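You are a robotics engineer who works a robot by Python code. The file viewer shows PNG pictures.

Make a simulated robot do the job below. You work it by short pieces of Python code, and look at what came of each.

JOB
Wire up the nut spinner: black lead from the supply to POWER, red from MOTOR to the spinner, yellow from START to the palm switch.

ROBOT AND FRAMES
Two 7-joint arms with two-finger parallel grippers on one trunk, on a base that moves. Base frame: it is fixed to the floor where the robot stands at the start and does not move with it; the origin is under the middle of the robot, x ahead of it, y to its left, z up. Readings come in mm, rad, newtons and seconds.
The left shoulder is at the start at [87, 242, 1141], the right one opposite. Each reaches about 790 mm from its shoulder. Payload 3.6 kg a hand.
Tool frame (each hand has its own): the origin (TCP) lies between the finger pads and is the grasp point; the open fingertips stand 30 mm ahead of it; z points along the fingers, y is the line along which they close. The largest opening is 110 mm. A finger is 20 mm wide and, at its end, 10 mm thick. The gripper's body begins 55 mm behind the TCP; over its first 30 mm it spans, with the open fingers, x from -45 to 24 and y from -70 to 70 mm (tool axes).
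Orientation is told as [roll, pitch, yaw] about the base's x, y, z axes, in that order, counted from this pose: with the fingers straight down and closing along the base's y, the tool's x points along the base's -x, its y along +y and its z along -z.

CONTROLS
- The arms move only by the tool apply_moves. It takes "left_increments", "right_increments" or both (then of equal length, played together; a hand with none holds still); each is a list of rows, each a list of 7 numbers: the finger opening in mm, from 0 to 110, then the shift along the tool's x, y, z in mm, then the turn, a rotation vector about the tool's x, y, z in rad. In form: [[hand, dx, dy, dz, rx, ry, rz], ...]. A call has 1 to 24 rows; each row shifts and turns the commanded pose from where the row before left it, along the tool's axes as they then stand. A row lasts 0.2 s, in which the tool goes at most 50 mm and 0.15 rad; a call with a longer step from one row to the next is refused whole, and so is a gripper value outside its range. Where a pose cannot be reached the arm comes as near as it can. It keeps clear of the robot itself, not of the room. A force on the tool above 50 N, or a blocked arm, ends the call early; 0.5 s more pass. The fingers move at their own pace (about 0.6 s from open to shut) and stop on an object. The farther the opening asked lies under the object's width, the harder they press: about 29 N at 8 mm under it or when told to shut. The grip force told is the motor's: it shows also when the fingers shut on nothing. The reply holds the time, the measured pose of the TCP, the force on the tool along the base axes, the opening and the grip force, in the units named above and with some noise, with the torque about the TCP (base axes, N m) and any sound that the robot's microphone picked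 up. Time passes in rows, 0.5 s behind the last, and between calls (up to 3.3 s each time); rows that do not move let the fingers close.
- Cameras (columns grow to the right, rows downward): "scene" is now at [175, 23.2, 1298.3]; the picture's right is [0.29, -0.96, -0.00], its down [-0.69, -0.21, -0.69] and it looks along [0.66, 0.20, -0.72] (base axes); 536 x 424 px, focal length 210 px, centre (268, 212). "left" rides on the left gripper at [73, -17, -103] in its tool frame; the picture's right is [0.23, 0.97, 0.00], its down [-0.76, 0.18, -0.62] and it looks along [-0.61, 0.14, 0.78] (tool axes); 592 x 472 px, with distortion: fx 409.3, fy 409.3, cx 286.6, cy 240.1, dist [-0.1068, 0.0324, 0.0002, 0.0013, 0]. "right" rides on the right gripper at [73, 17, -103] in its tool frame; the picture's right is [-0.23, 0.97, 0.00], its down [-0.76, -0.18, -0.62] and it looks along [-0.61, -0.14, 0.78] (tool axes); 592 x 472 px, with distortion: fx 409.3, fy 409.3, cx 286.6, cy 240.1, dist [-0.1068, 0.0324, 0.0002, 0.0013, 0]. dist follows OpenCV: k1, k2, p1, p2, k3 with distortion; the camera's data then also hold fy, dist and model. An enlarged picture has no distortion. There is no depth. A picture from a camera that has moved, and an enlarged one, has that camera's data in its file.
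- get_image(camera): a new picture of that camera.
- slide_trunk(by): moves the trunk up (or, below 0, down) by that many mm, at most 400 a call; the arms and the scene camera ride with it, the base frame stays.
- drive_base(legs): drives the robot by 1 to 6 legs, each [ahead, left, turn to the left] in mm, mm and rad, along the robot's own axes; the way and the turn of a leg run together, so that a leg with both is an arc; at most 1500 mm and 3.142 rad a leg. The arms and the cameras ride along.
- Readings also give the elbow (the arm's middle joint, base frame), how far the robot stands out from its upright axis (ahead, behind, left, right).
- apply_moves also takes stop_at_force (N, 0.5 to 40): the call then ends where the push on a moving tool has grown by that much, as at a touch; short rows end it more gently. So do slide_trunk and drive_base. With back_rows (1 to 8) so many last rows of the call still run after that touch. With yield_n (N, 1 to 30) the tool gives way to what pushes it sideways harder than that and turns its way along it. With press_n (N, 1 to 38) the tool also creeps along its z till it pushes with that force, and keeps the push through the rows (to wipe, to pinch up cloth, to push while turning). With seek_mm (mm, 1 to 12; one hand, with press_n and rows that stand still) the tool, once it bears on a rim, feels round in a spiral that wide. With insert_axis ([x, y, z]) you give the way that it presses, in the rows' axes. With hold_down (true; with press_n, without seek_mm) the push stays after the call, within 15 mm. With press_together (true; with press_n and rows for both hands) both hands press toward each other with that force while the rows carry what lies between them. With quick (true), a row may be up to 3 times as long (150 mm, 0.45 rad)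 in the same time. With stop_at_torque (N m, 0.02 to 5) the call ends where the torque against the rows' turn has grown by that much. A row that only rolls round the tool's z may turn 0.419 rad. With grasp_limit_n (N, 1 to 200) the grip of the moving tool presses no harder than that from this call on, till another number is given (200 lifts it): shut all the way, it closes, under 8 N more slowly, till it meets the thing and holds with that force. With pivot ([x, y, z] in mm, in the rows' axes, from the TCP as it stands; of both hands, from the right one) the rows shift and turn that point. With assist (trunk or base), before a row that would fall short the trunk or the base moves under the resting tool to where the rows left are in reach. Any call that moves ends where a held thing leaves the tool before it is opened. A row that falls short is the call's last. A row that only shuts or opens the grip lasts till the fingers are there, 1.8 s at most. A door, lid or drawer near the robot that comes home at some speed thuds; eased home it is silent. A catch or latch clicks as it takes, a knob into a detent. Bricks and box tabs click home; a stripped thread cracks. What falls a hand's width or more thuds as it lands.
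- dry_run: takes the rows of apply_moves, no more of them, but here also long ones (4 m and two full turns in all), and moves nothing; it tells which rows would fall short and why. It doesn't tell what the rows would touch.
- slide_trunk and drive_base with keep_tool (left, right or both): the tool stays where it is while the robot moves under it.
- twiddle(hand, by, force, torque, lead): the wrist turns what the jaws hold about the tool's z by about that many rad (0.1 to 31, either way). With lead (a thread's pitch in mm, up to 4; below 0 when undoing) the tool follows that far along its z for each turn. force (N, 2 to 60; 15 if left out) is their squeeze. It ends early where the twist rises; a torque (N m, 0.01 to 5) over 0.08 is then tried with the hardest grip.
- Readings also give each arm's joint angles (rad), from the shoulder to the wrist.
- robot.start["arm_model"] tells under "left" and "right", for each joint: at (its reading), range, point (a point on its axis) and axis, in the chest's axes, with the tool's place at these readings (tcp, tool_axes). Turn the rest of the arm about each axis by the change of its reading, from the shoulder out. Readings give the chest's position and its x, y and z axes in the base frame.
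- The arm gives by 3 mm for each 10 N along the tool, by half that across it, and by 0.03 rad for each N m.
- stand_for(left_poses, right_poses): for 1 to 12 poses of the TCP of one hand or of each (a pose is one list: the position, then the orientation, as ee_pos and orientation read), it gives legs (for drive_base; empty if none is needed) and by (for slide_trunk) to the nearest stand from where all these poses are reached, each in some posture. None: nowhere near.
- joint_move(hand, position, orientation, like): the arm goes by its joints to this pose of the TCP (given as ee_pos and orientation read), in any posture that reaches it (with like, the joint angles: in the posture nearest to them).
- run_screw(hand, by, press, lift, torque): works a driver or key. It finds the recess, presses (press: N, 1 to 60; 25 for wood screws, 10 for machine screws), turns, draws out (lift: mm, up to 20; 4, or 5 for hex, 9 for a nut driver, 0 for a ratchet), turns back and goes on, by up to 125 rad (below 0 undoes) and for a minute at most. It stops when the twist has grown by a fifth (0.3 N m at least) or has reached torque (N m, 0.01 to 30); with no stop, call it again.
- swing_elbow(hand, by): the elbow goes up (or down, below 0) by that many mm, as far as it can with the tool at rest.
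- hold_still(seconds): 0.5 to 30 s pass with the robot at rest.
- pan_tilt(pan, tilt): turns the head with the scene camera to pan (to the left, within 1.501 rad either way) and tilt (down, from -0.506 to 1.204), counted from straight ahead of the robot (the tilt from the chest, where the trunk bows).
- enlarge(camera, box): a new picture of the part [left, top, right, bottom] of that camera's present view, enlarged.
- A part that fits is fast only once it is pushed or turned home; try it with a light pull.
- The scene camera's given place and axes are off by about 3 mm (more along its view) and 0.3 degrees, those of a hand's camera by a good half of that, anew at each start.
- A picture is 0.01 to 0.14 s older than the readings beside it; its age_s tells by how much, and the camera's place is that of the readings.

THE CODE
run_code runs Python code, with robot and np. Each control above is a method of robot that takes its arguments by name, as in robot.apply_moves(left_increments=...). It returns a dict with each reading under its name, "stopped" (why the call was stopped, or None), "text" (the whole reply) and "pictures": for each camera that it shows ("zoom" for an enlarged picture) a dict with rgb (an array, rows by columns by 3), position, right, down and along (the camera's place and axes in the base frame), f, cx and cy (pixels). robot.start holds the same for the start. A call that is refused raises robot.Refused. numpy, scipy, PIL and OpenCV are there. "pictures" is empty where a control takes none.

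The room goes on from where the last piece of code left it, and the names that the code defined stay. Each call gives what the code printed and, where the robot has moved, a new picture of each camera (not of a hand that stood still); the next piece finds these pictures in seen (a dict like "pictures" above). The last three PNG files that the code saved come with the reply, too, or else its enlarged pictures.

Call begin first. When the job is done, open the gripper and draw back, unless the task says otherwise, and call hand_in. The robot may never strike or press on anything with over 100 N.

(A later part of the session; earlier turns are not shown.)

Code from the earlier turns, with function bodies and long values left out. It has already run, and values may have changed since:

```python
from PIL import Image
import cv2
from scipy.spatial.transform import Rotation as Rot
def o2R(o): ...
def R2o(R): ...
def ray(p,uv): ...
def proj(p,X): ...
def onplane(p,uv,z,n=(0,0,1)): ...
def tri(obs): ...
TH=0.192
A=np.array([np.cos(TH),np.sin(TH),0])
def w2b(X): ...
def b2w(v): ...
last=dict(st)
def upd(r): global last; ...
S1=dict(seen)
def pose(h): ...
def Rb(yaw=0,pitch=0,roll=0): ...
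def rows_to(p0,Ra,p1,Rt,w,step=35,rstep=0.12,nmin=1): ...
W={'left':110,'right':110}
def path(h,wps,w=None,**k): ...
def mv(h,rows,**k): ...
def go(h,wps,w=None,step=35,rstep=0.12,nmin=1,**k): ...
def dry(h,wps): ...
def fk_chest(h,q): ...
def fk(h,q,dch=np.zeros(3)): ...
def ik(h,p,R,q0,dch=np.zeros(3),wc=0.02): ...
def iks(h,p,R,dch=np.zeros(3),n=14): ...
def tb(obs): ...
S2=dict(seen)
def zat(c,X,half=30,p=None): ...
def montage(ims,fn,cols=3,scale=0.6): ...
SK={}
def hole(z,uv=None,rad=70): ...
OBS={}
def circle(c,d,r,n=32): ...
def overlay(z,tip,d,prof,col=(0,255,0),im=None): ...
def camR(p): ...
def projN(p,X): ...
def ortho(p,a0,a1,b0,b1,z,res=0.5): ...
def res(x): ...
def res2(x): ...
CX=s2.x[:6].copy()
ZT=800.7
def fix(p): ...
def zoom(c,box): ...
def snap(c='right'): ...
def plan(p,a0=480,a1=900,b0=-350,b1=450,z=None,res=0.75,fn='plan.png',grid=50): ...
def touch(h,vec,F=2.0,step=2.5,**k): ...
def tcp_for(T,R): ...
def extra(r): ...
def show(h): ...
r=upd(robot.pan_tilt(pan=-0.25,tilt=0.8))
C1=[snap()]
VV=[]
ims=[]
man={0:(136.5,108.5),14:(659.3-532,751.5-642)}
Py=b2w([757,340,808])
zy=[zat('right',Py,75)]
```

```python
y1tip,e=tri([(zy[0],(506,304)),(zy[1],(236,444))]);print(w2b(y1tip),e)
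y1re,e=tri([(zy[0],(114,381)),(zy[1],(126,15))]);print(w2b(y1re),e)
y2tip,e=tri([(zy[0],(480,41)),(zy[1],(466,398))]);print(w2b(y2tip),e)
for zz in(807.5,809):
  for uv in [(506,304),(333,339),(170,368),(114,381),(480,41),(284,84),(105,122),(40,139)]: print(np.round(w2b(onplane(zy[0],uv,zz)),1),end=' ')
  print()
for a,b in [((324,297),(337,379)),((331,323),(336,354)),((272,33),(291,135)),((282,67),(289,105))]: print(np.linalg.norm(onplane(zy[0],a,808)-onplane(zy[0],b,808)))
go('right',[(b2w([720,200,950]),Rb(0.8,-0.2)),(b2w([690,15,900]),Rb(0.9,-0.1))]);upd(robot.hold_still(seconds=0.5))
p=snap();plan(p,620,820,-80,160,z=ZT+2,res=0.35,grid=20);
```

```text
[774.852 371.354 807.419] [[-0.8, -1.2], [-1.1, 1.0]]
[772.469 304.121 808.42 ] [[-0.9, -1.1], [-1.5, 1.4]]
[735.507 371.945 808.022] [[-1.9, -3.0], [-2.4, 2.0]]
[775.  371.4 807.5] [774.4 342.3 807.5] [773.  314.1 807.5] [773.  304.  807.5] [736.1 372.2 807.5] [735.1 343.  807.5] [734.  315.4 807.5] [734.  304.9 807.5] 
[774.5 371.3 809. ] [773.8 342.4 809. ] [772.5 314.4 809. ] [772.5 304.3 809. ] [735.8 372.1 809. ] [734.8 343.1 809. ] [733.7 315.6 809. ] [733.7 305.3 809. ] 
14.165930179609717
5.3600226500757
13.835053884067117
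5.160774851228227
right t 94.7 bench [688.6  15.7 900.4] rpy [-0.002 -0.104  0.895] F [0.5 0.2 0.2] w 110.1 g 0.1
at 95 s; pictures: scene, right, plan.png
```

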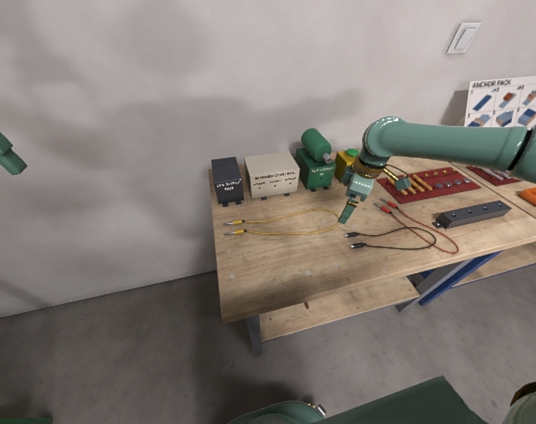

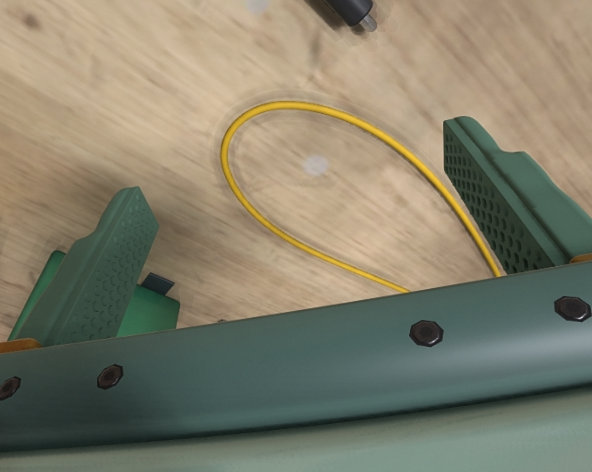

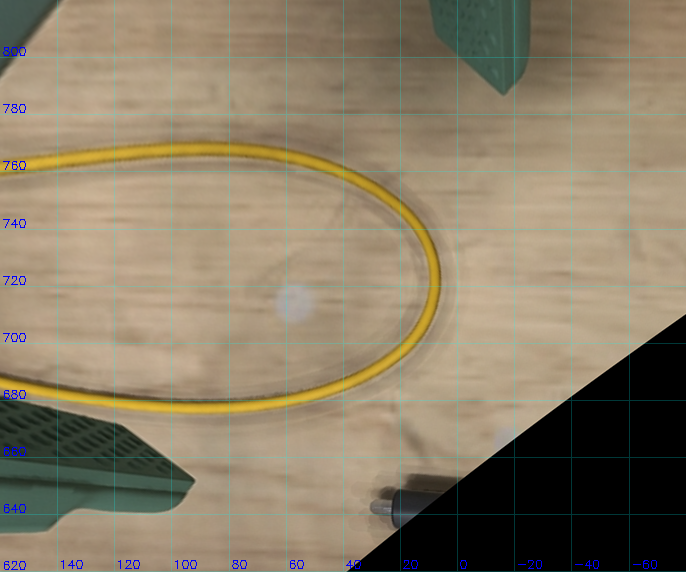

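```python
def fine(h,p,R,tol=0.5,rtol=0.004,n=3,**k):
    for i in range(n):
        q,Q=pose(h)
        if np.linalg.norm(q-p)<tol and np.linalg.norm(Rot.from_matrix(Q.T@R).as_rotvec())<rtol: break
        r=go(h,[(p,R)],step=10,**k)
        if r['stopped']: return r
def grip(h,w,**k):
    W[h]=w;return mv(h,[[w,0,0,0,0,0,0]]*3,**k)
R=Rb(0,0)
go('right',[(b2w([722,8,ZT+30+20]),R)],w=24)
fine('right',b2w([722,8,ZT+30+12]),R,tol=1.0,n=1)
touch('right',[0,0,-16],F=2,step=1.5)
p,_=pose('right');go('right',[(p+[0,0,0.5],None)])
grip('right',0,grasp_limit_n=12)
p,_=pose('right');go('right',[(p+[0,0,15],None)],step=8)
```

```text
right t 97.3 bench [723.5   8.3 851.2] rpy [0.001 0.001 0.002] F [-0.1 -0.3  0.7] w 24.0 g 0.1 
right t 97.8 bench [720.6   6.5 842.7] rpy [0.001 0.001 0.004] F [-0.9  0.8  0.2] w 24.0 g 0.1 
   > stopped in row 10 (right hand): the force on the tool changed by as much as was asked; the commanded pose now lies on the row's line, as far along as the tool got
right t 100.3 bench [720.1   7.1 829.4] rpy [0.001 0.    0.004] F [ 0.2 -0.1  2.5] w 24.0 g 0.0 STOP
right t 100.7 bench [720.5   7.  829.6] rpy [0.001 0.001 0.004] F [ 0.7  0.5 -0.4] w 24.0 g 0.0 
right t 102.5 bench [719.3   7.  830.1] rpy [-0.003 -0.001  0.005] F [-0.7 -0.9  0.5] w 3.7 g 10.6 
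right t 103.3 bench [717.8   8.2 844.7] rpy [-0.003 -0.001  0.005] F [ 0.   0.6 -0.4] w 3.7 g 10.3
at 103 s; pictures: scene, right
```

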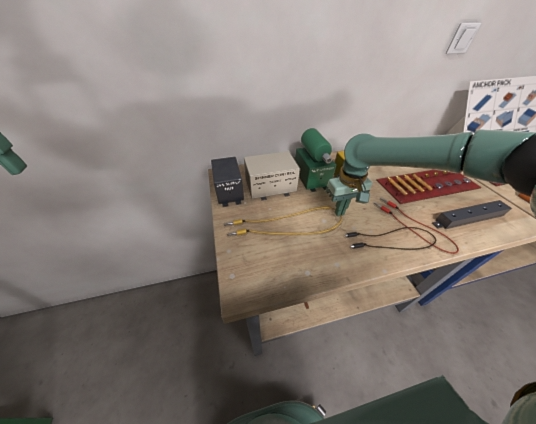

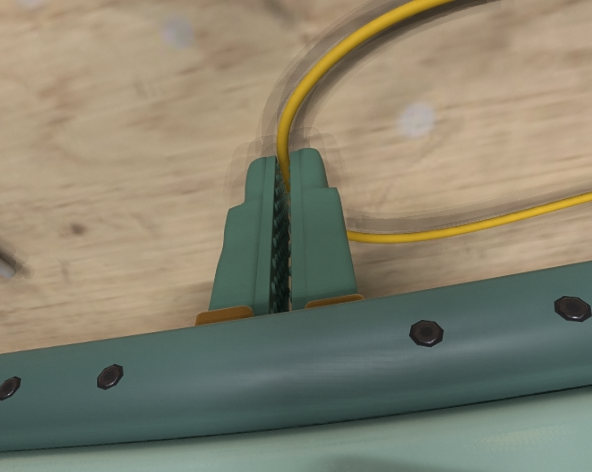

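```python
go('right',[(b2w([670,45,850]),Rb(-0.1,0)),(b2w([575,72,848]),Rb(-0.25,0))],step=15)
go('right',[(b2w([575,72,834]),Rb(-0.25,0))],step=8)
grip('right',20)
go('right',[(b2w([575,72,900]),Rb(-0.25,0))],step=20)
go('right',[(b2w([690,150,930]),Rb(0.7,-0.2)),(b2w([734,290,900]),Rb(1.54,-0.45))],w=28)
zs=zoom('scene',[190,130,470,350]);plan(zs);
```

```text
right t 106.1 bench [578.2  70.8 851.7] rpy [ 0.003 -0.001 -0.256] F [ 0.6 -0.4 -0.5] w 3.7 g 11.0 
right t 107.1 bench [575.   72.4 833.6] rpy [-0.001 -0.001 -0.252] F [ 0.9 -0.3 -0.2] w 3.7 g 10.4 
right t 108.1 bench [575.   72.9 833.1] rpy [ 0.     0.    -0.245] F [ 0.7 -0.  -0.7] w 20.5 g 0.0 
right t 109.4 bench [575.4  72.5 898.5] rpy [ 0.002  0.003 -0.253] F [0.5 0.  0.4] w 20.5 g 0.1 
right t 113.3 bench [732.  289.7 900.8] rpy [ 0.002 -0.45   1.542] F [ 0.4 -0.4  0.4] w 28.6 g 0.0
at 113 s; pictures: scene, right, plan.png
```

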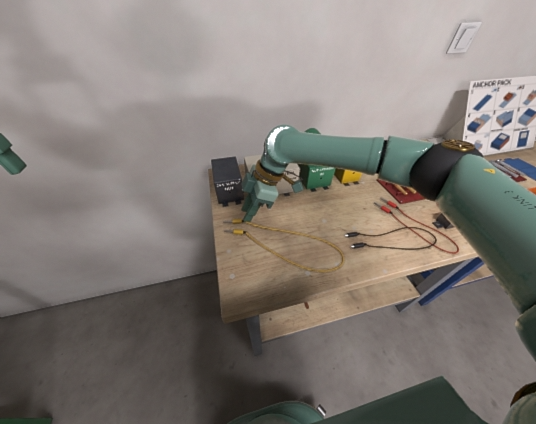

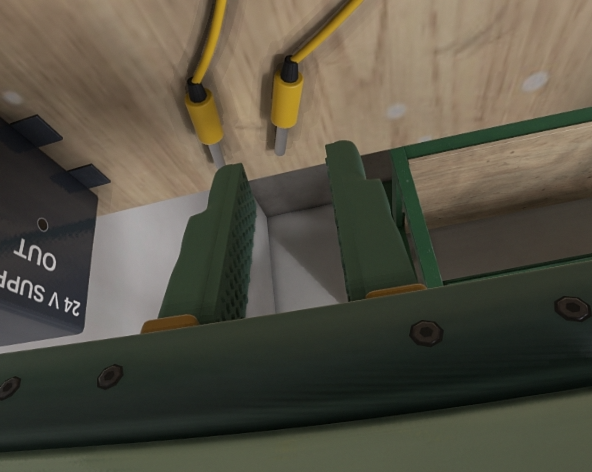

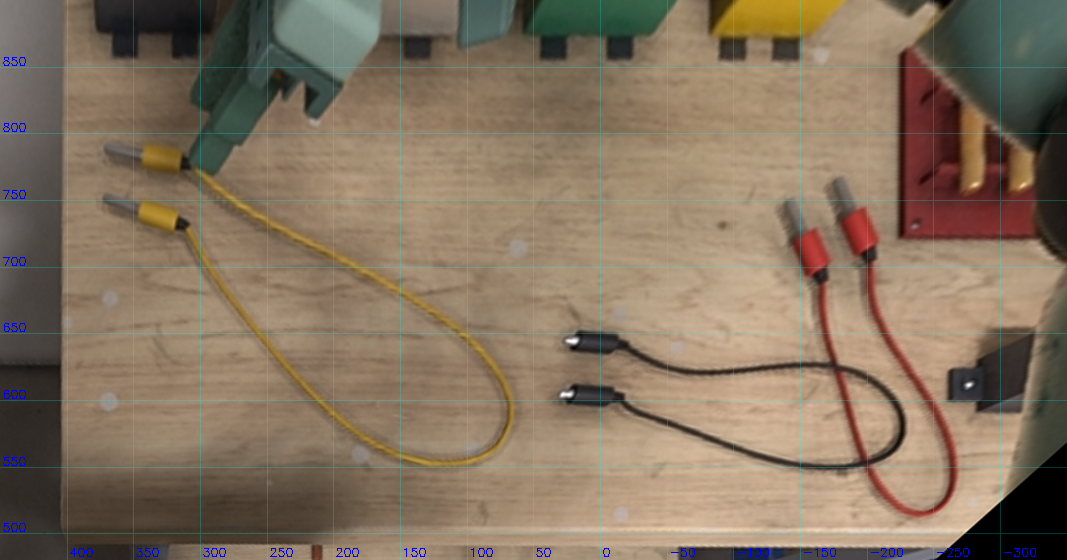

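```python
ZP=ZT+7
p=snap()
def plugline(p,uvtip,uvre,z=None):
    z=ZP if z is None else z
    t=onplane(p,uvtip,z);e=onplane(p,uvre,z);d=(t-e)/np.linalg.norm(t-e);db=w2b(d)
    print('tip',np.round(w2b(t),1),'rear',np.round(w2b(e),1),'len',round(np.linalg.norm(t-e),1),'yaw',round(np.arctan2(db[1],db[0]),3));return t,e,d,np.arctan2(db[1],db[0])
t,e,d,yaw=plugline(p,(281,152),(291,59))
plugline(p,(221,166),(196,81))
def pick_pose(C,yaw,th,lift=0):
    R=Rb(yaw,-th);T=np.array([C[0],C[1],ZT+10*np.sin(th)+lift]);return tcp_for(T,R),R
def descend(C,yaw,th,w=27):
    q,R=pick_pose(C,yaw,th,30);go('right',[(q,R)],w=w,step=25)
    q,R=pick_pose(C,yaw,th,17);fine('right',q,R,tol=0.8,n=2)
C=e+24*d
descend(C,yaw,0.45)
```

```text
tip [745.2 368.9 807.7] rear [724.9 306.6 807.7] len 65.6 yaw 1.255
tip [782.3 368.6 807.7] rear [769.3 304.3 807.7] len 65.6 yaw 1.372
right t 114.4 bench [726.6 315.7 860.3] rpy [-0.002 -0.453  1.254] F [ 0.2 -0.4  0.1] w 27.1 g 0.1 
right t 115.1 bench [729.3 319.6 849.3] rpy [-0.003 -0.444  1.255] F [ 0.3 -0.6 -0.4] w 27.1 g 0.0 
right t 115.6 bench [728.3 315.8 851.1] rpy [-0.002 -0.452  1.253] F [ 0.  -0.4 -0.3] w 27.1 g 0.0
at 116 s; pictures: scene, right
```

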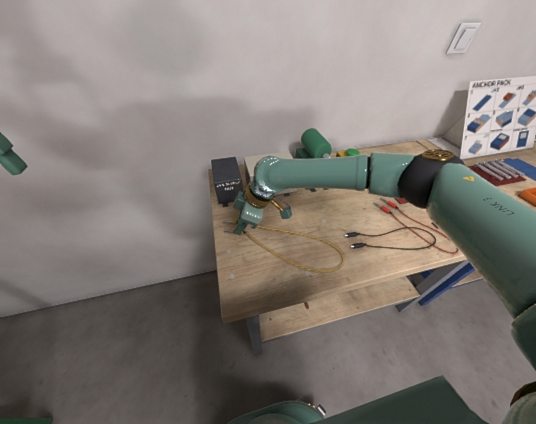

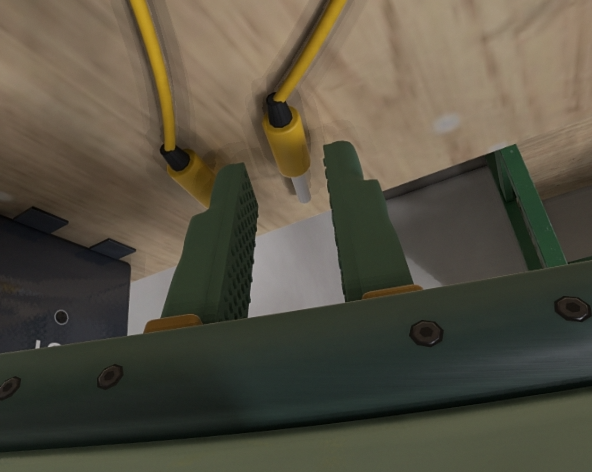

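```python
def grab(limit=200,lift=25):
    touch('right',[0,0,-24],F=2,step=1.5)
    p,_=pose('right');go('right',[(p+[0,0,0.6],None)])
    pre=snap()
    grip('right',0,grasp_limit_n=limit)
    post=snap()
    p,_=pose('right');go('right',[(p+[0,0,lift],None)],step=8)
    return pre,post,snap()
g=grab()
zz=zoom('right',[215,105,365,225])
montage([x['rgb'][60:300,170:410] for x in g],'m.png',cols=3,scale=1.5)
Image.fromarray(zz['rgb']).save('z.png')
```

```text
> stopped in row 14 (right hand): the force on the tool changed by as much as was asked; the commanded pose now lies on the row's line, as far along as the tool got
right t 118.9 bench [730.9 314.6 831.3] rpy [-0.    -0.452  1.253] F [ 0.2 -0.7 -0.8] w 27.1 g 0.0 STOP
right t 119.4 bench [731.9 315.4 832. ] rpy [-0.    -0.452  1.253] F [ 0.2 -0.1  0.7] w 27.1 g 0.0 
right t 120.3 bench [732.5 315.5 832.4] rpy [ 0.    -0.45   1.253] F [-0.8 -0.1  0.7] w 12.6 g 29.3 
right t 121.5 bench [728.8 314.7 854.7] rpy [ 0.    -0.45   1.253] F [ 0.1  0.9 -0.2] w 12.6 g 28.8
at 122 s; pictures: scene, right, m.png, z.png
```

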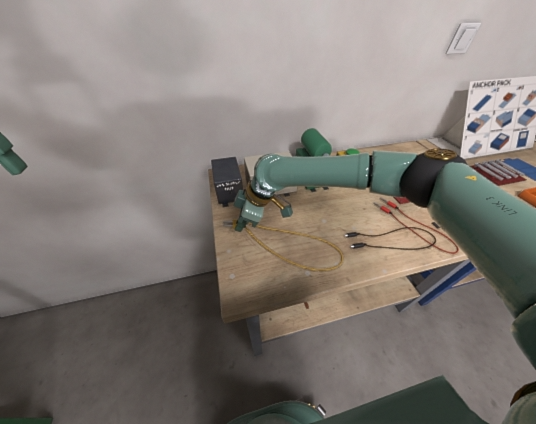

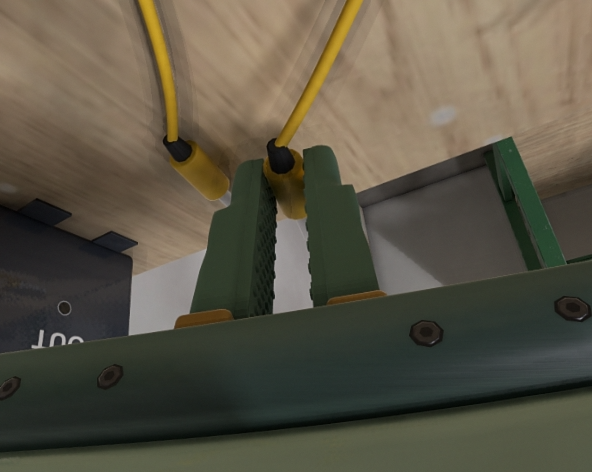

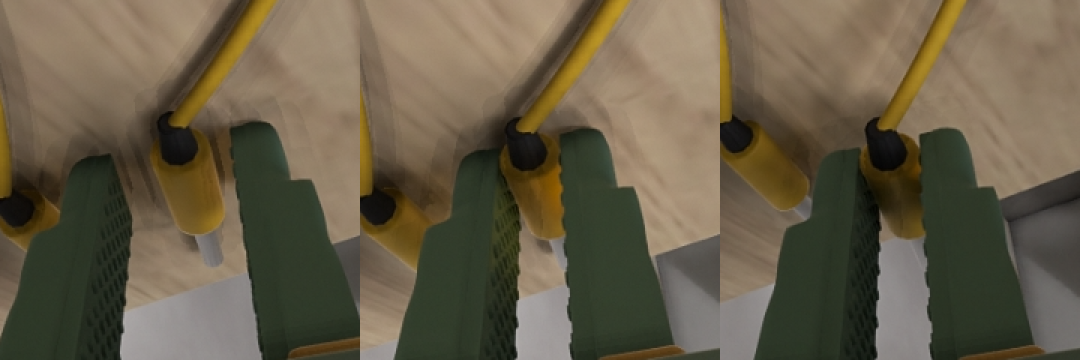

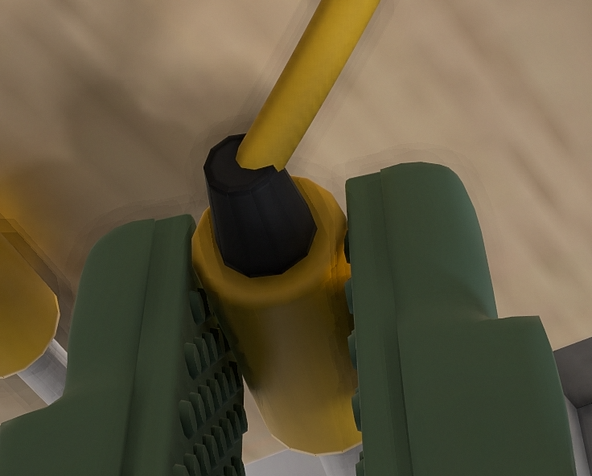

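```python
def setdown(C,yaw,th,w=27,up=60):
    q,R=pick_pose(C,yaw,th,25);go('right',[(q,R)],step=18)
    q,R=pick_pose(C,yaw,th,8);go('right',[(q,R)],step=10)
    touch('right',[0,0,-14],F=2,step=1.5)
    grip('right',w)
    p,_=pose('right');go('right',[(p+[0,0,up],None)],step=15)
setdown(b2w([572,348,0]),1.5,0.45)
go('right',[(b2w([768,295,895]),Rb(1.37,-0.45))])
zs=zoom('scene',[190,130,470,350]);plan(zs);
```

```text
right t 123.7 bench [570.4 334.6 859.2] rpy [-0.001 -0.453  1.501] F [0.5 0.  1.1] w 12.6 g 29.3 
right t 124.5 bench [571.6 335.2 839.4] rpy [ 0.004 -0.446  1.499] F [ 0.6 -0.3  0.8] w 12.6 g 29.1 
   > stopped in row 9 (right hand): the force on the tool changed by as much as was asked; the commanded pose now lies on the row's line, as far along as the tool got
right t 126.8 bench [574.4 336.4 831.8] rpy [ 0.003 -0.446  1.499] F [ 0.6 -0.5  1.7] w 12.6 g 29.3 STOP
right t 127.7 bench [572.  335.9 831.7] rpy [ 0.003 -0.446  1.499] F [-1.  -0.6  1.3] w 27.7 g 0.0 
right t 129.0 bench [571.9 338.3 891.4] rpy [ 0.003 -0.446  1.499] F [-1.  -0.4  0.3] w 27.7 g 0.1 
right t 130.7 bench [767.8 292.7 895. ] rpy [ 0.001 -0.45   1.377] F [-0.1 -0.8 -0.8] w 27.7 g 0.1
at 131 s; pictures: scene, right, plan.png
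```

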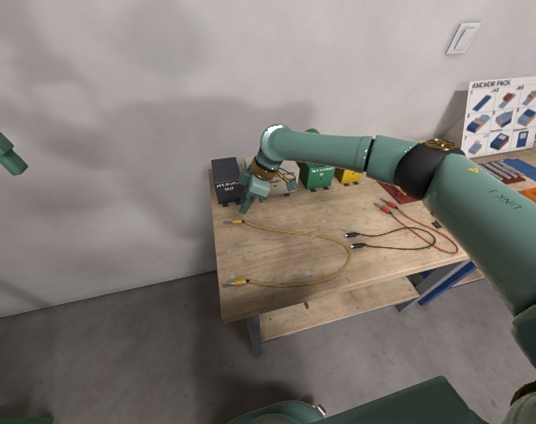

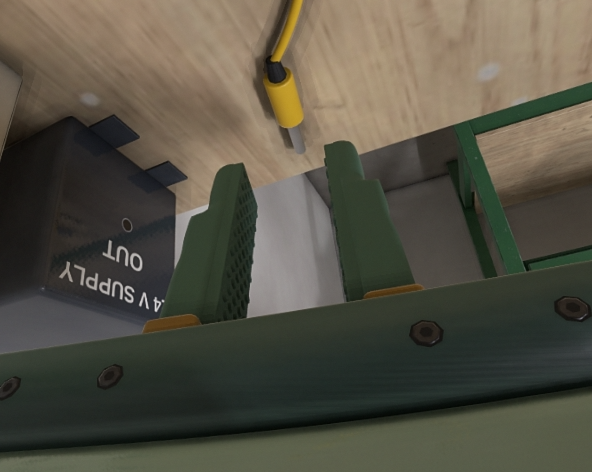

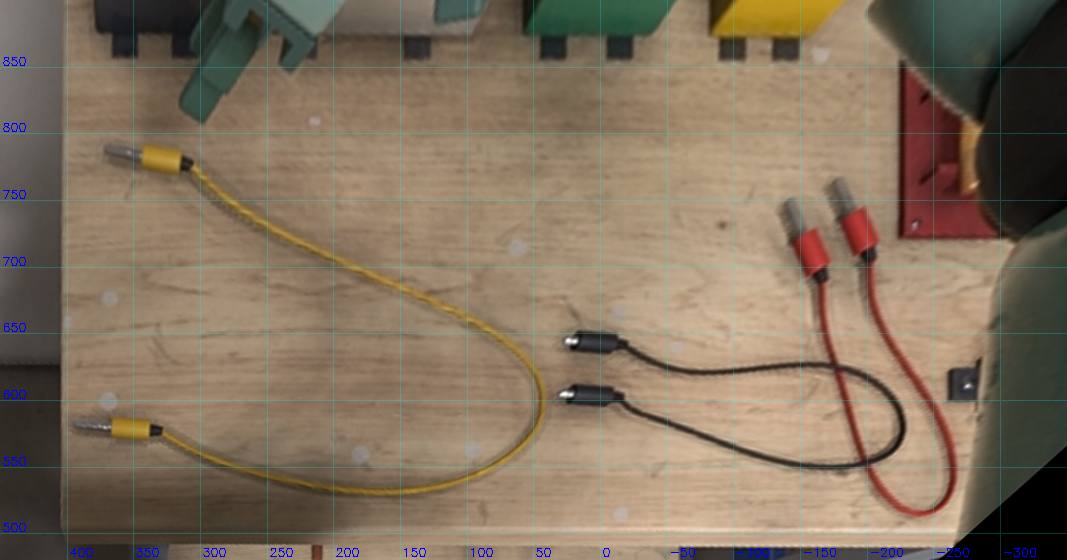

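```python
p=snap()
t,e,d,yaw=plugline(p,(299.5,151),(274,63))
descend(e+24*d,yaw,0.45)
g=grab()
assert 11<last['right_width']<15
q,R=pick_pose(b2w([650,410,0]),1.45,0.45,35);go('right',[(q,R)],step=18)
setdown(b2w([630,350,0]),1.5,0.45)
go('right',[(b2w([640,100,930]),Rb(1.5,-0.5)),(b2w([639,-25,890]),Rb(1.485,-0.5))])
zs=zoom('scene',[190,130,470,350]);plan(zs);
```

```text
tip [783.3 368.7 807.7] rear [770.7 306.  807.7] len 64.0 yaw 1.371
right t 131.5 bench [772.1 318.3 862.3] rpy [ 0.    -0.452  1.369] F [0.2 0.2 0.4] w 27.7 g 0.0 
right t 132.1 bench [773.4 315.  847.8] rpy [-0.    -0.454  1.369] F [ 0.6 -0.2  0.4] w 27.7 g 0.0 
right t 132.6 bench [773.9 315.9 849.9] rpy [ 0.    -0.452  1.369] F [-0.3  0.3  0.1] w 27.7 g 0.0 
   > stopped in row 14 (right hand): the force on the tool changed by as much as was asked; the commanded pose now lies on the row's line, as far along as the tool got
right t 136.0 bench [776.6 316.4 831.3] rpy [ 0.    -0.452  1.369] F [-0.   0.3 -0.1] w 27.7 g 0.1 STOP
right t 136.3 bench [773.8 316.1 831.1] rpy [-0.001 -0.452  1.369] F [0.3 1.5 0.7] w 27.7 g 0.0 
right t 137.3 bench [774.7 316.5 832.9] rpy [ 0.   -0.44  1.37] F [ 0.6 -0.   0.8] w 12.7 g 29.3 
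right t 138.4 bench [775.1 316.1 855.8] rpy [-0.001 -0.442  1.367] F [-0.3 -0.6 -0.9] w 12.7 g 28.6 
right t 140.6 bench [647.3 397.3 867. ] rpy [-0.006 -0.453  1.457] F [ 1.1 -0.5  0.6] w 12.7 g 28.3 
right t 141.9 bench [628.9 335.4 857.6] rpy [-0.001 -0.448  1.5  ] F [-0.   0.4 -0.5] w 12.7 g 29.1 
right t 142.8 bench [629.8 337.5 840.1] rpy [-0.001 -0.446  1.5  ] F [-0.3 -0.  -0.5] w 12.7 g 29.3 
   > stopped in row 8 (right hand): the force on the tool changed by as much as was asked; the commanded pose now lies on the row's line, as far along as the tool got
right t 145.0 bench [628.2 337.2 831.4] rpy [-0.001 -0.446  1.5  ] F [-0.5  0.2 -0.3] w 12.7 g 29.1 STOP
right t 145.9 bench [629.6 337.  832.5] rpy [-0.002 -0.455  1.501] F [0.1 0.5 0.4] w 26.5 g 0.0 
right t 147.3 bench [629.1 337.8 890.5] rpy [-0.002 -0.455  1.501] F [-0.1 -0.8  0. ] w 26.5 g 0.2 
right t 149.9 bench [639.9 -24.9 894.7] rpy [ 0.007 -0.502  1.485] F [ 0.9 -0.7  0.1] w 26.5 g 0.1
at 150 s; pictures: scene, right, plan.png
```

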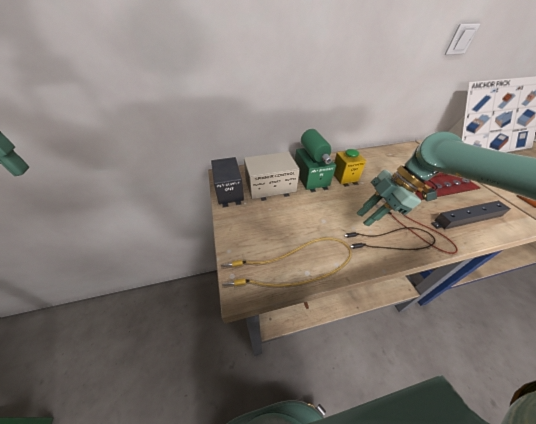

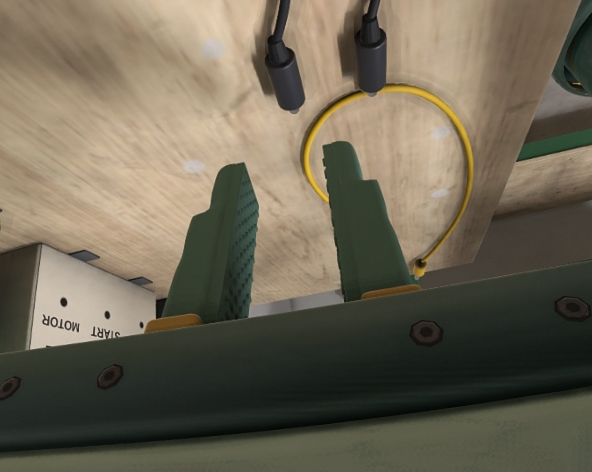

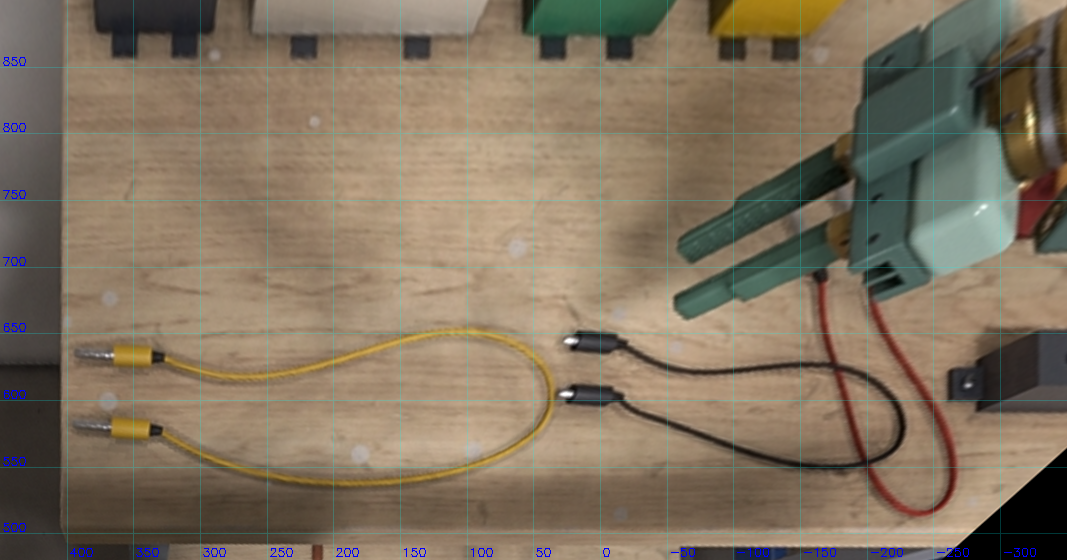

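```python
p=snap()
t,e,d,yaw=plugline(p,(295.5,111),(275,40))
e=b2w([637.8,-17.5,ZP]);yaw=1.483;d=b2w([np.cos(yaw),np.sin(yaw),0])
descend(e+22.5*d,yaw,0.5,w=26)
```

```text
tip [640.3  26.9 807.7] rear [636.7 -18.3 807.7] len 45.4 yaw 1.491
right t 150.7 bench [639.2  -8.9 860.5] rpy [ 0.    -0.499  1.479] F [ 0.3  0.4 -0.1] w 26.5 g 0.1 
right t 151.4 bench [638.1  -8.6 848.9] rpy [ 0.    -0.499  1.481] F [ 0.4 -0.2  0.4] w 26.5 g 0.1 
right t 151.9 bench [637.9 -10.8 846.9] rpy [-0.002 -0.499  1.484] F [0.6 0.3 0.4] w 26.5 g 0.1
at 152 s; pictures: scene, right
```

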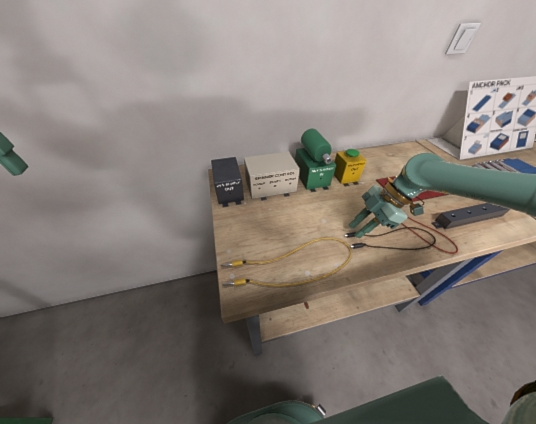

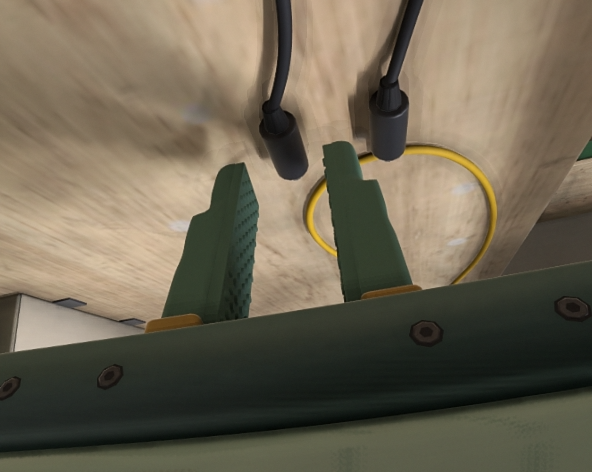

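```python
g=grab(lift=38)
zz=zoom('right',[215,105,365,225])
montage([x['rgb'][60:300,170:410] for x in g],'m.png',cols=3,scale=1.5)
Image.fromarray(zz['rgb']).save('z.png')
p,R=pose('right');Tt=p+30*R[:,2]
zsc=zat('scene',Tt,22);Image.fromarray(zsc['rgb']).save('zs.png')
```

```text
> stopped in row 13 (right hand): the force on the tool changed by as much as was asked; the commanded pose now lies on the row's line, as far along as the tool got
right t 155.1 bench [638.1 -11.8 831.1] rpy [-0.003 -0.498  1.489] F [ 0.  -0.5  0. ] w 26.4 g 0.1 STOP
right t 155.5 bench [637.2 -11.9 831. ] rpy [-0.003 -0.498  1.488] F [ 0.7 -0.8 -0.7] w 26.5 g 0.0 
right t 156.4 bench [637.7 -11.9 831.5] rpy [-0.001 -0.498  1.488] F [-0.2 -0.3  0.1] w 12.7 g 29.1 
right t 157.9 bench [637.9 -11.7 870.1] rpy [-0.003 -0.498  1.488] F [ 1.   0.5 -0.6] w 12.7 g 28.6
at 158 s; pictures: scene, right, m.png, z.png, zs.png
```

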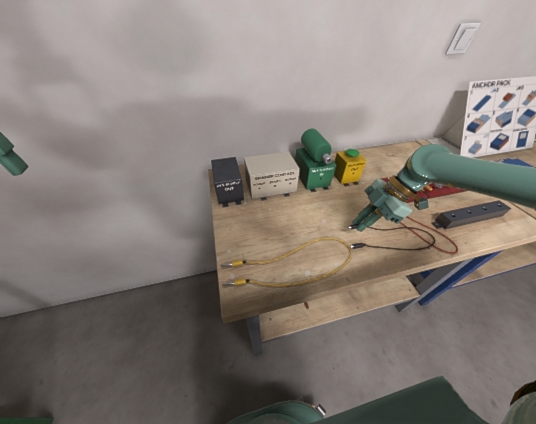

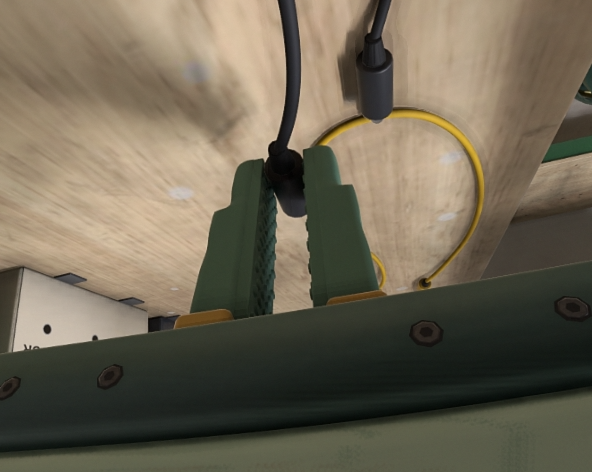

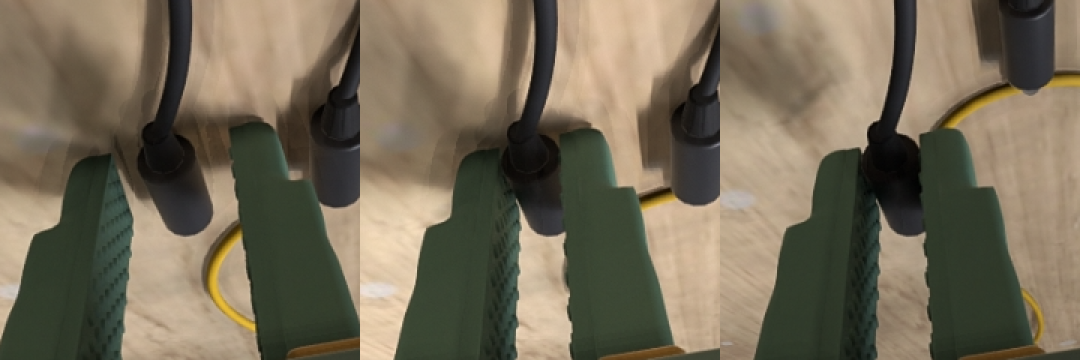

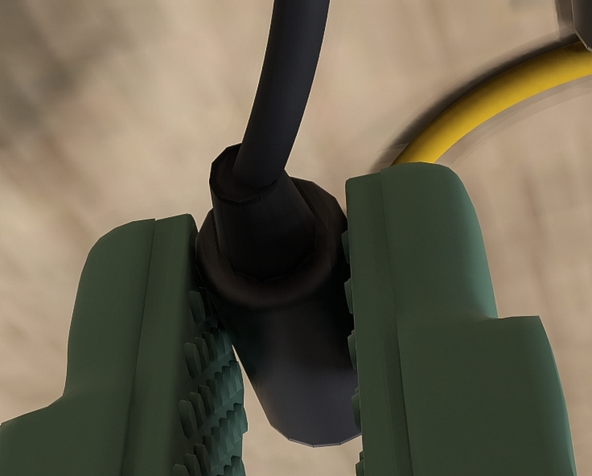

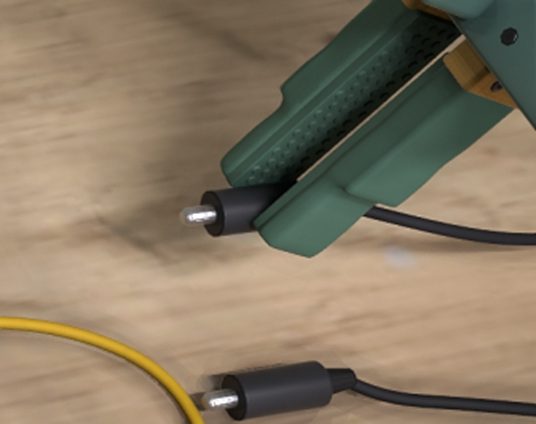

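```python
profB=[(0,1),(1.5,2.4),(9.5,2.4),(9.5,7),(37.5,7),(37.5,4.5),(47.5,3)]
profY=[(0,1),(1.5,2.65),(29,2.65),(29,7),(57,7),(57,4.5),(67,3)]
def tool_from_cam(p):
    Mx=np.array([[-0.2277,0.9737,0],[-0.7618,-0.1782,-0.6227],[-0.6064,-0.1418,0.7824]]).T
    U,_,Vt=np.linalg.svd(Mx);Mx=U@Vt
    Rc=camR(p)@Rot.from_rotvec(CX[3:]/1000).as_matrix().T;pc=p['position']-Rc@CX[:3]
    R=Rc@Mx.T;return pc-R@np.array([73,17,-103.]),R
for x in g:
    t,R=tool_from_cam(x);print(w2b(t),w2b(x['tcp'][0]),Rot.from_matrix(R.T@x['tcp'][1]).as_rotvec()*1000)
t,R=tool_from_cam(g[1])
tipw=e+47.5*d
TIP=R.T@(tipw-t);DIR=R.T@d;print(TIP,DIR)
TIP[1]=0;DIR[1]=0
def plug_world(p):
    t,R=tool_from_cam(p);return t+R@TIP,R@DIR
tw,dw=plug_world(zz)
montage([overlay(zz,tw,dw,profB),overlay(zsc,tw,dw,profB)],'m.png',cols=2,scale=1)
```

```text
[637.175 -11.698 830.395] [637.235 -11.918 831.   ] [1.094 1.561 0.445]
[637.658 -11.69  830.783] [637.745 -11.915 831.5  ] [-0.51   1.516  0.25 ]
[636.804 -11.175 869.983] [637.882 -11.738 870.1  ] [0.986 2.373 0.028]
[-25.569  -0.804  40.247] [-0.878 -0.004  0.479]
at 158 s; pictures: m.png
```

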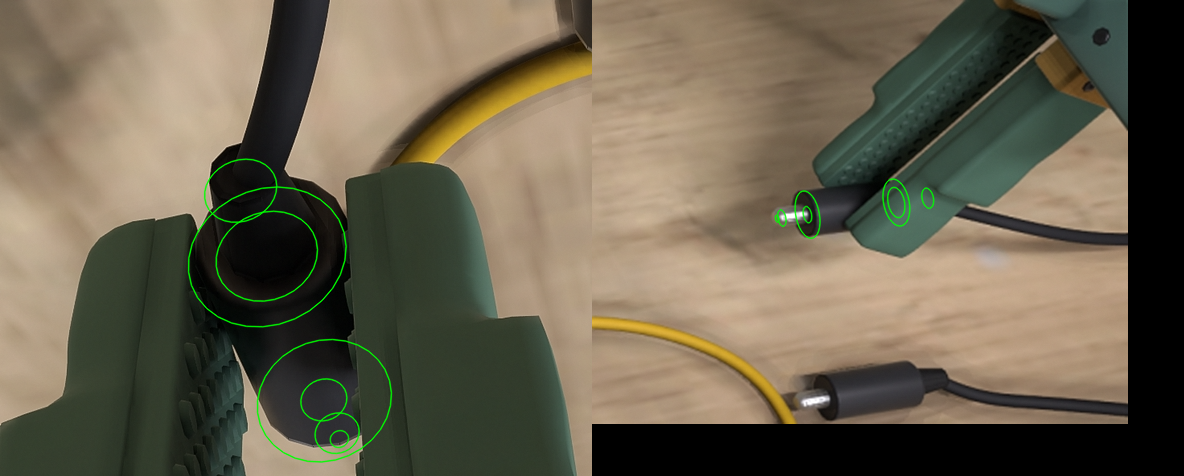

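```python
def shift_tip(z,du,dv,depth=145):
    global TIP
    t,R=tool_from_cam(z);TIP=TIP+R.T@((du*z['right']+dv*z['down'])*depth/z['f']);print('TIP',TIP)
shift_tip(zz,4,-14)
def tool_for(tip,yaw=0.0,elev=0.0):
    # tool pose that puts the plug tip at tip with the plug pointing along yaw
    th=np.arctan2(DIR[2],-DIR[0]);R=Rb(yaw-np.arctan2(DIR[1],np.hypot(DIR[0],DIR[2])),-th-elev);return np.array(tip)-R@TIP,R
FACE=873.0
for k in SK: print(k,w2b(SK[k]))
wp=[tool_for(b2w([700,50,865]),1.0),tool_for(b2w([780,130,865]),0.5),tool_for(b2w([830,228,855]),0.05)]
dry('right',wp+[tool_for(SK['pow']+10*A)])
go('right',wp,step=18,rstep=0.08)
go('right',[tool_for(SK['pow']-22*A)],step=10)
def look(k,prof,half=55):
    p=snap();tw,dw=plug_world(p);z=zat('right',tw-10*dw,half,p)
    im=overlay(z,tw,dw,prof);im=overlay(z,SK[k],A,[(0,3.6)],(255,0,255),im)
    s=SK[k]-tw;print('tip-socket (bench)',np.round(w2b(tw-SK[k]),1),'dir',w2b(dw))
    return z,im
z,im=look('pow',profB);montage([z['rgb'],im],'m.png',cols=2,scale=0.9)
```

```text
TIP [-24.681   0.584  41.042]
spin [873.902   7.579 844.167]
palm [ 872.962 -122.614  844.94 ]
sup [873.627 333.048 844.239]
pow [872.164 232.623 845.475]
start [871.928 177.971 845.606]
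motor [872.943 123.032 845.358]
every row is in reach
right t 162.5 bench [786.7 225.3 877.9] rpy [ 0.    -0.5    0.047] F [-0.6  0.  -0.2] w 12.7 g 28.8 
right t 163.5 bench [810.5 233.5 870.4] rpy [-0.002 -0.505  0.005] F [-0.7  1.2 -0.6] w 12.7 g 28.4 
tip-socket (bench) [-20.2  -0.2  -0.1] dir [1.    0.004 0.003]
at 163 s; pictures: scene, right, m.png
```

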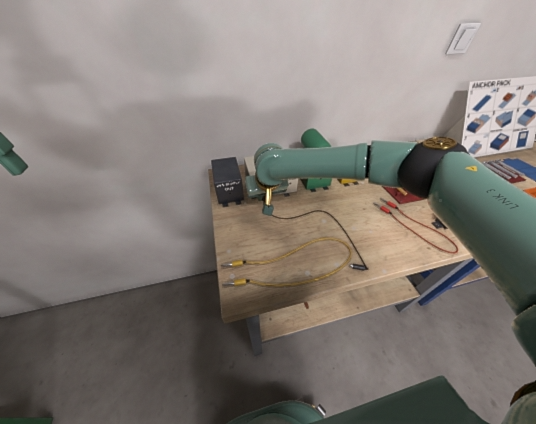

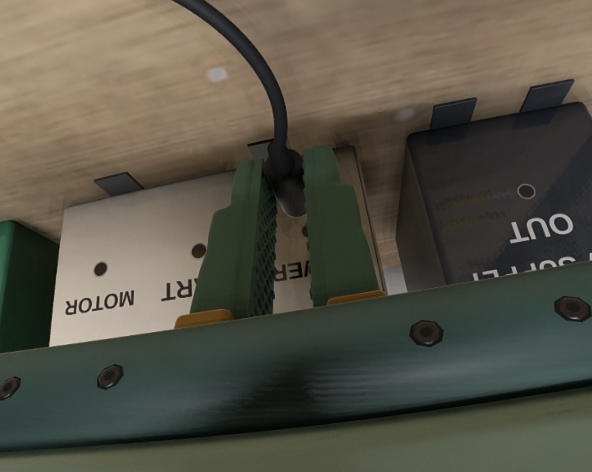

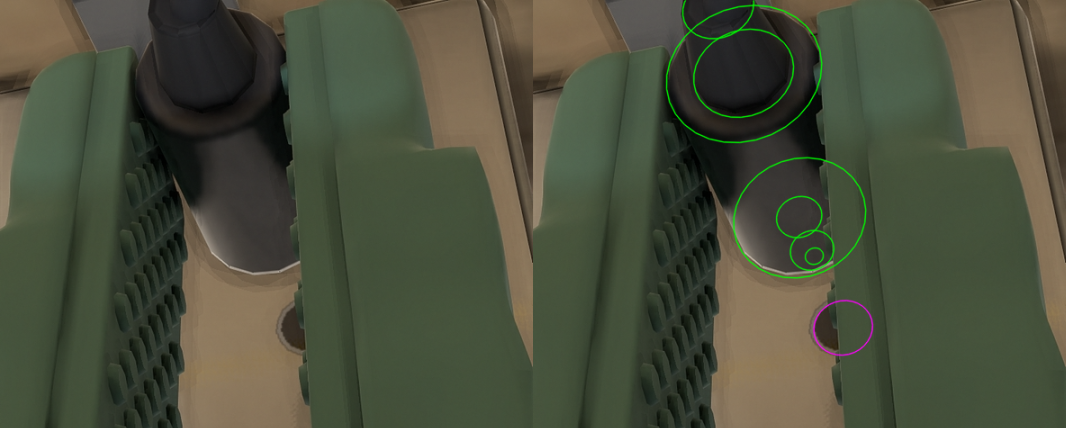

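```python
def tipnow():
    p=snap();tw,dw=plug_world(p);return tw,dw
def rel(k):
    tw,dw=tipnow();v=w2b(tw-SK[k]);print('tip-socket',np.round(v,1),'dir',w2b(dw));return v
touch('right',b2w([15,-0.3,0]),F=3,step=3)
v=rel('pow')
touch('right',b2w([16,0.6*(-0.4-v[1]),0.6*(-v[2])]),F=4,step=1.0)
v=rel('pow')
z,im=look('pow',profB);montage([z['rgb'],im],'m.png',cols=2,scale=0.9)
```

```text
right t 165.2 bench [826.7 231.8 870.2] rpy [-0.004 -0.501  0.003] F [ 0.6 -1.1 -0.5] w 12.7 g 29.0 
tip-socket [-4.3 -0.7  1.1] dir [1.    0.002 0.003]
   > stopped in row 13 (right hand): the force on the tool changed by as much as was asked; the commanded pose now lies on the row's line, as far along as the tool got
right t 168.2 bench [835.1 232.2 869.4] rpy [-0.002 -0.495  0.002] F [ 1.6 -1.3 -0.6] w 12.7 g 29.0 STOP
tip-socket [ 4.  -0.1  0.9] dir [ 1.     0.001 -0.003]
tip-socket (bench) [ 4.  -0.1  0.9] dir [ 1.     0.001 -0.003]
at 168 s; pictures: scene, right, m.png
```

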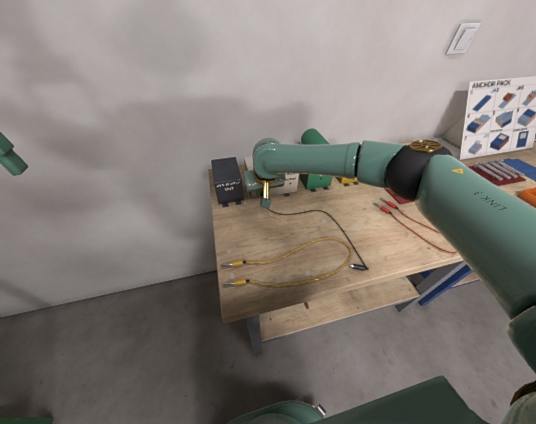

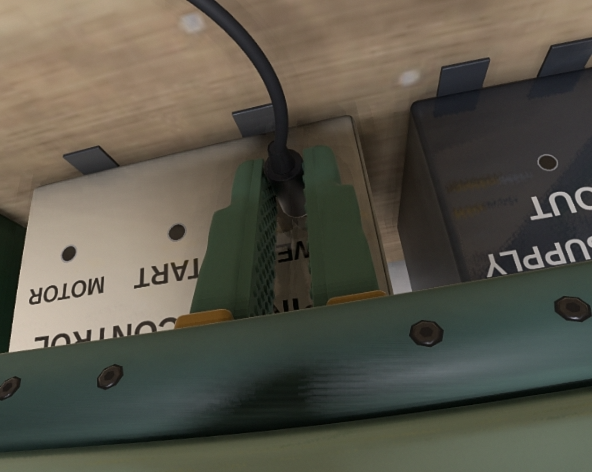

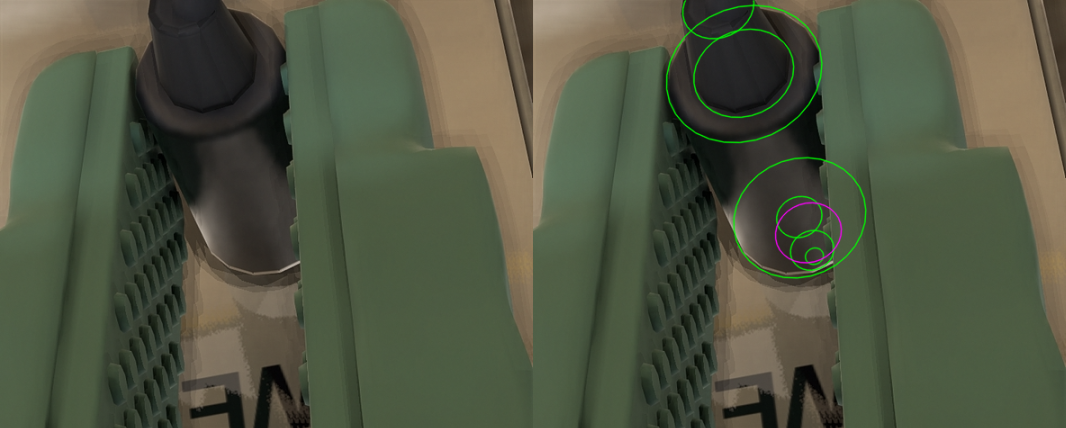

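```python
def push(k,n,step=1.0,Fmax=18,lat=True):
    for i in range(n):
        p,R=pose('right');dv=R.T@(A*step)
        r=upd(robot.apply_moves(right_increments=[[0,*dv,0,0,0]]+[[0,0,0,0,0,0,0]]*3));extra(r)
        tw,dw=tipnow();F=w2b(last['right_ft_force'])
        print(i,'tip',np.round(w2b(tw-SK[k]),1),'F',np.round(F,1),'Tq',w2b(last['right_torque']),'w',last['right_width'])
        if r['stopped'] or abs(F[0])>Fmax: break
push('pow',10,1.0,14)
z,im=look('pow',profB);montage([z['rgb'],im],'m.png',cols=2,scale=0.9)
```

```text
0 tip [ 3.7 -0.9 -1.5] F [-2.5  0.1 -0.8] Tq [-0.016  0.074 -0.04 ] w 12.7
1 tip [ 3.9  0.8 -1.4] F [-5.4  0.4 -1.3] Tq [0.017 0.139 0.   ] w 12.7
2 tip [ 4.7 -0.  -0. ] F [-6.4  0.  -1.7] Tq [0.013 0.222 0.01 ] w 12.7
3 tip [ 5.2 -0.1 -0. ] F [-7.1 -0.   0.9] Tq [0.013 0.171 0.01 ] w 12.7
4 tip [ 6.1  0.9 -0.6] F [-9.1 -1.3  0. ] Tq [-0.028  0.169 -0.02 ] w 12.7
5 tip [ 6.3 -0.4 -0.1] F [-10.8  -0.1  -0.8] Tq [-0.016  0.339 -0.03 ] w 12.7
6 tip [ 7.1  0.6 -1.1] F [-11.6   0.3  -1.2] Tq [-0.016  0.339  0.03 ] w 12.7
   > heard: snap
7 tip [ 9.5  0.5 -0.9] F [-9.7  0.5 -0.1] Tq [-0.029  0.219  0.01 ] w 12.7
8 tip [10.3  0.4 -0.9] F [-9.2  0.3 -1.8] Tq [ 0.007  0.243 -0.01 ] w 12.7
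9 tip [10.7  0.4 -1. ] F [-11.2   1.   -1.9] Tq [-0.033  0.302 -0.03 ] w 12.7
tip-socket (bench) [10.7  0.4 -1. ] dir [ 1.     0.006 -0.015]
at 177 s; pictures: scene, right, m.png
```

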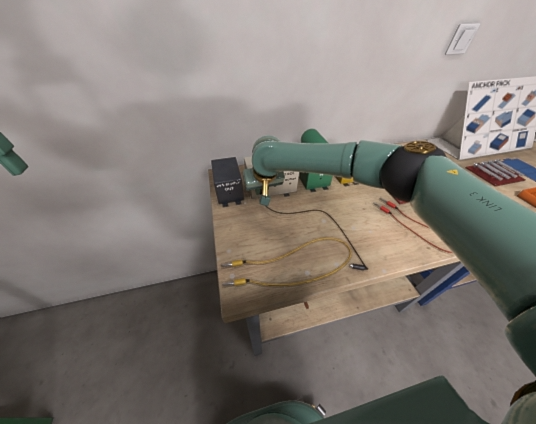

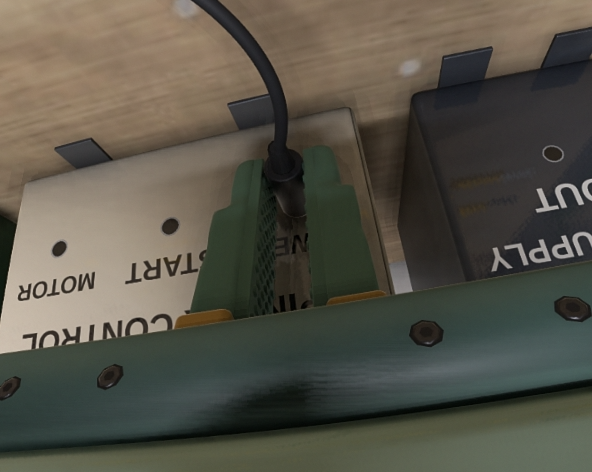

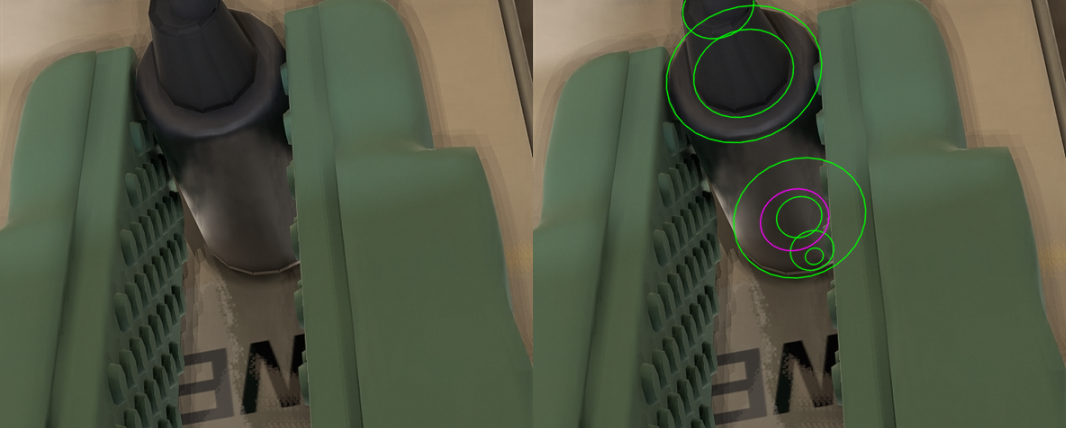

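```python
push('pow',3,1.0,15)
def ease(k,Fpull=2.0,n=14):
    for i in range(n):
        F=w2b(last['right_ft_force'])[0]
        if F>Fpull: break
        push(k,1,-max(0.7,min(3,-F*0.3)))
ease('pow')
```

```text
0 tip [10.7  0.1 -0.1] F [-13.4  -2.2   0.1] Tq [-0.061  0.317 -0.08 ] w 12.7
1 tip [10.3  1.  -0.6] F [-16.7  -1.4  -1.2] Tq [-0.049  0.376 -0.1  ] w 12.7
0 tip [10.6 -1.7 -1.9] F [-11.5  -1.6  -1. ] Tq [-0.041  0.263 -0.09 ] w 12.7
0 tip [12.6  0.1 -0.7] F [-1.7  1.8 -2.1] Tq [0.009 0.151 0.08 ] w 12.7
0 tip [12.6  0.1 -0.8] F [ 0.   2.3 -1.8] Tq [0.047 0.083 0.06 ] w 12.7
0 tip [11.5  0.2 -0.2] F [ 1.4  2.9 -1.8] Tq [ 0.069 -0.013  0.09 ] w 12.7
0 tip [11.4  0.2 -0.3] F [ 4.   2.6 -3.4] Tq [0.014 0.018 0.05 ] w 12.7
at 184 s; pictures: scene
```

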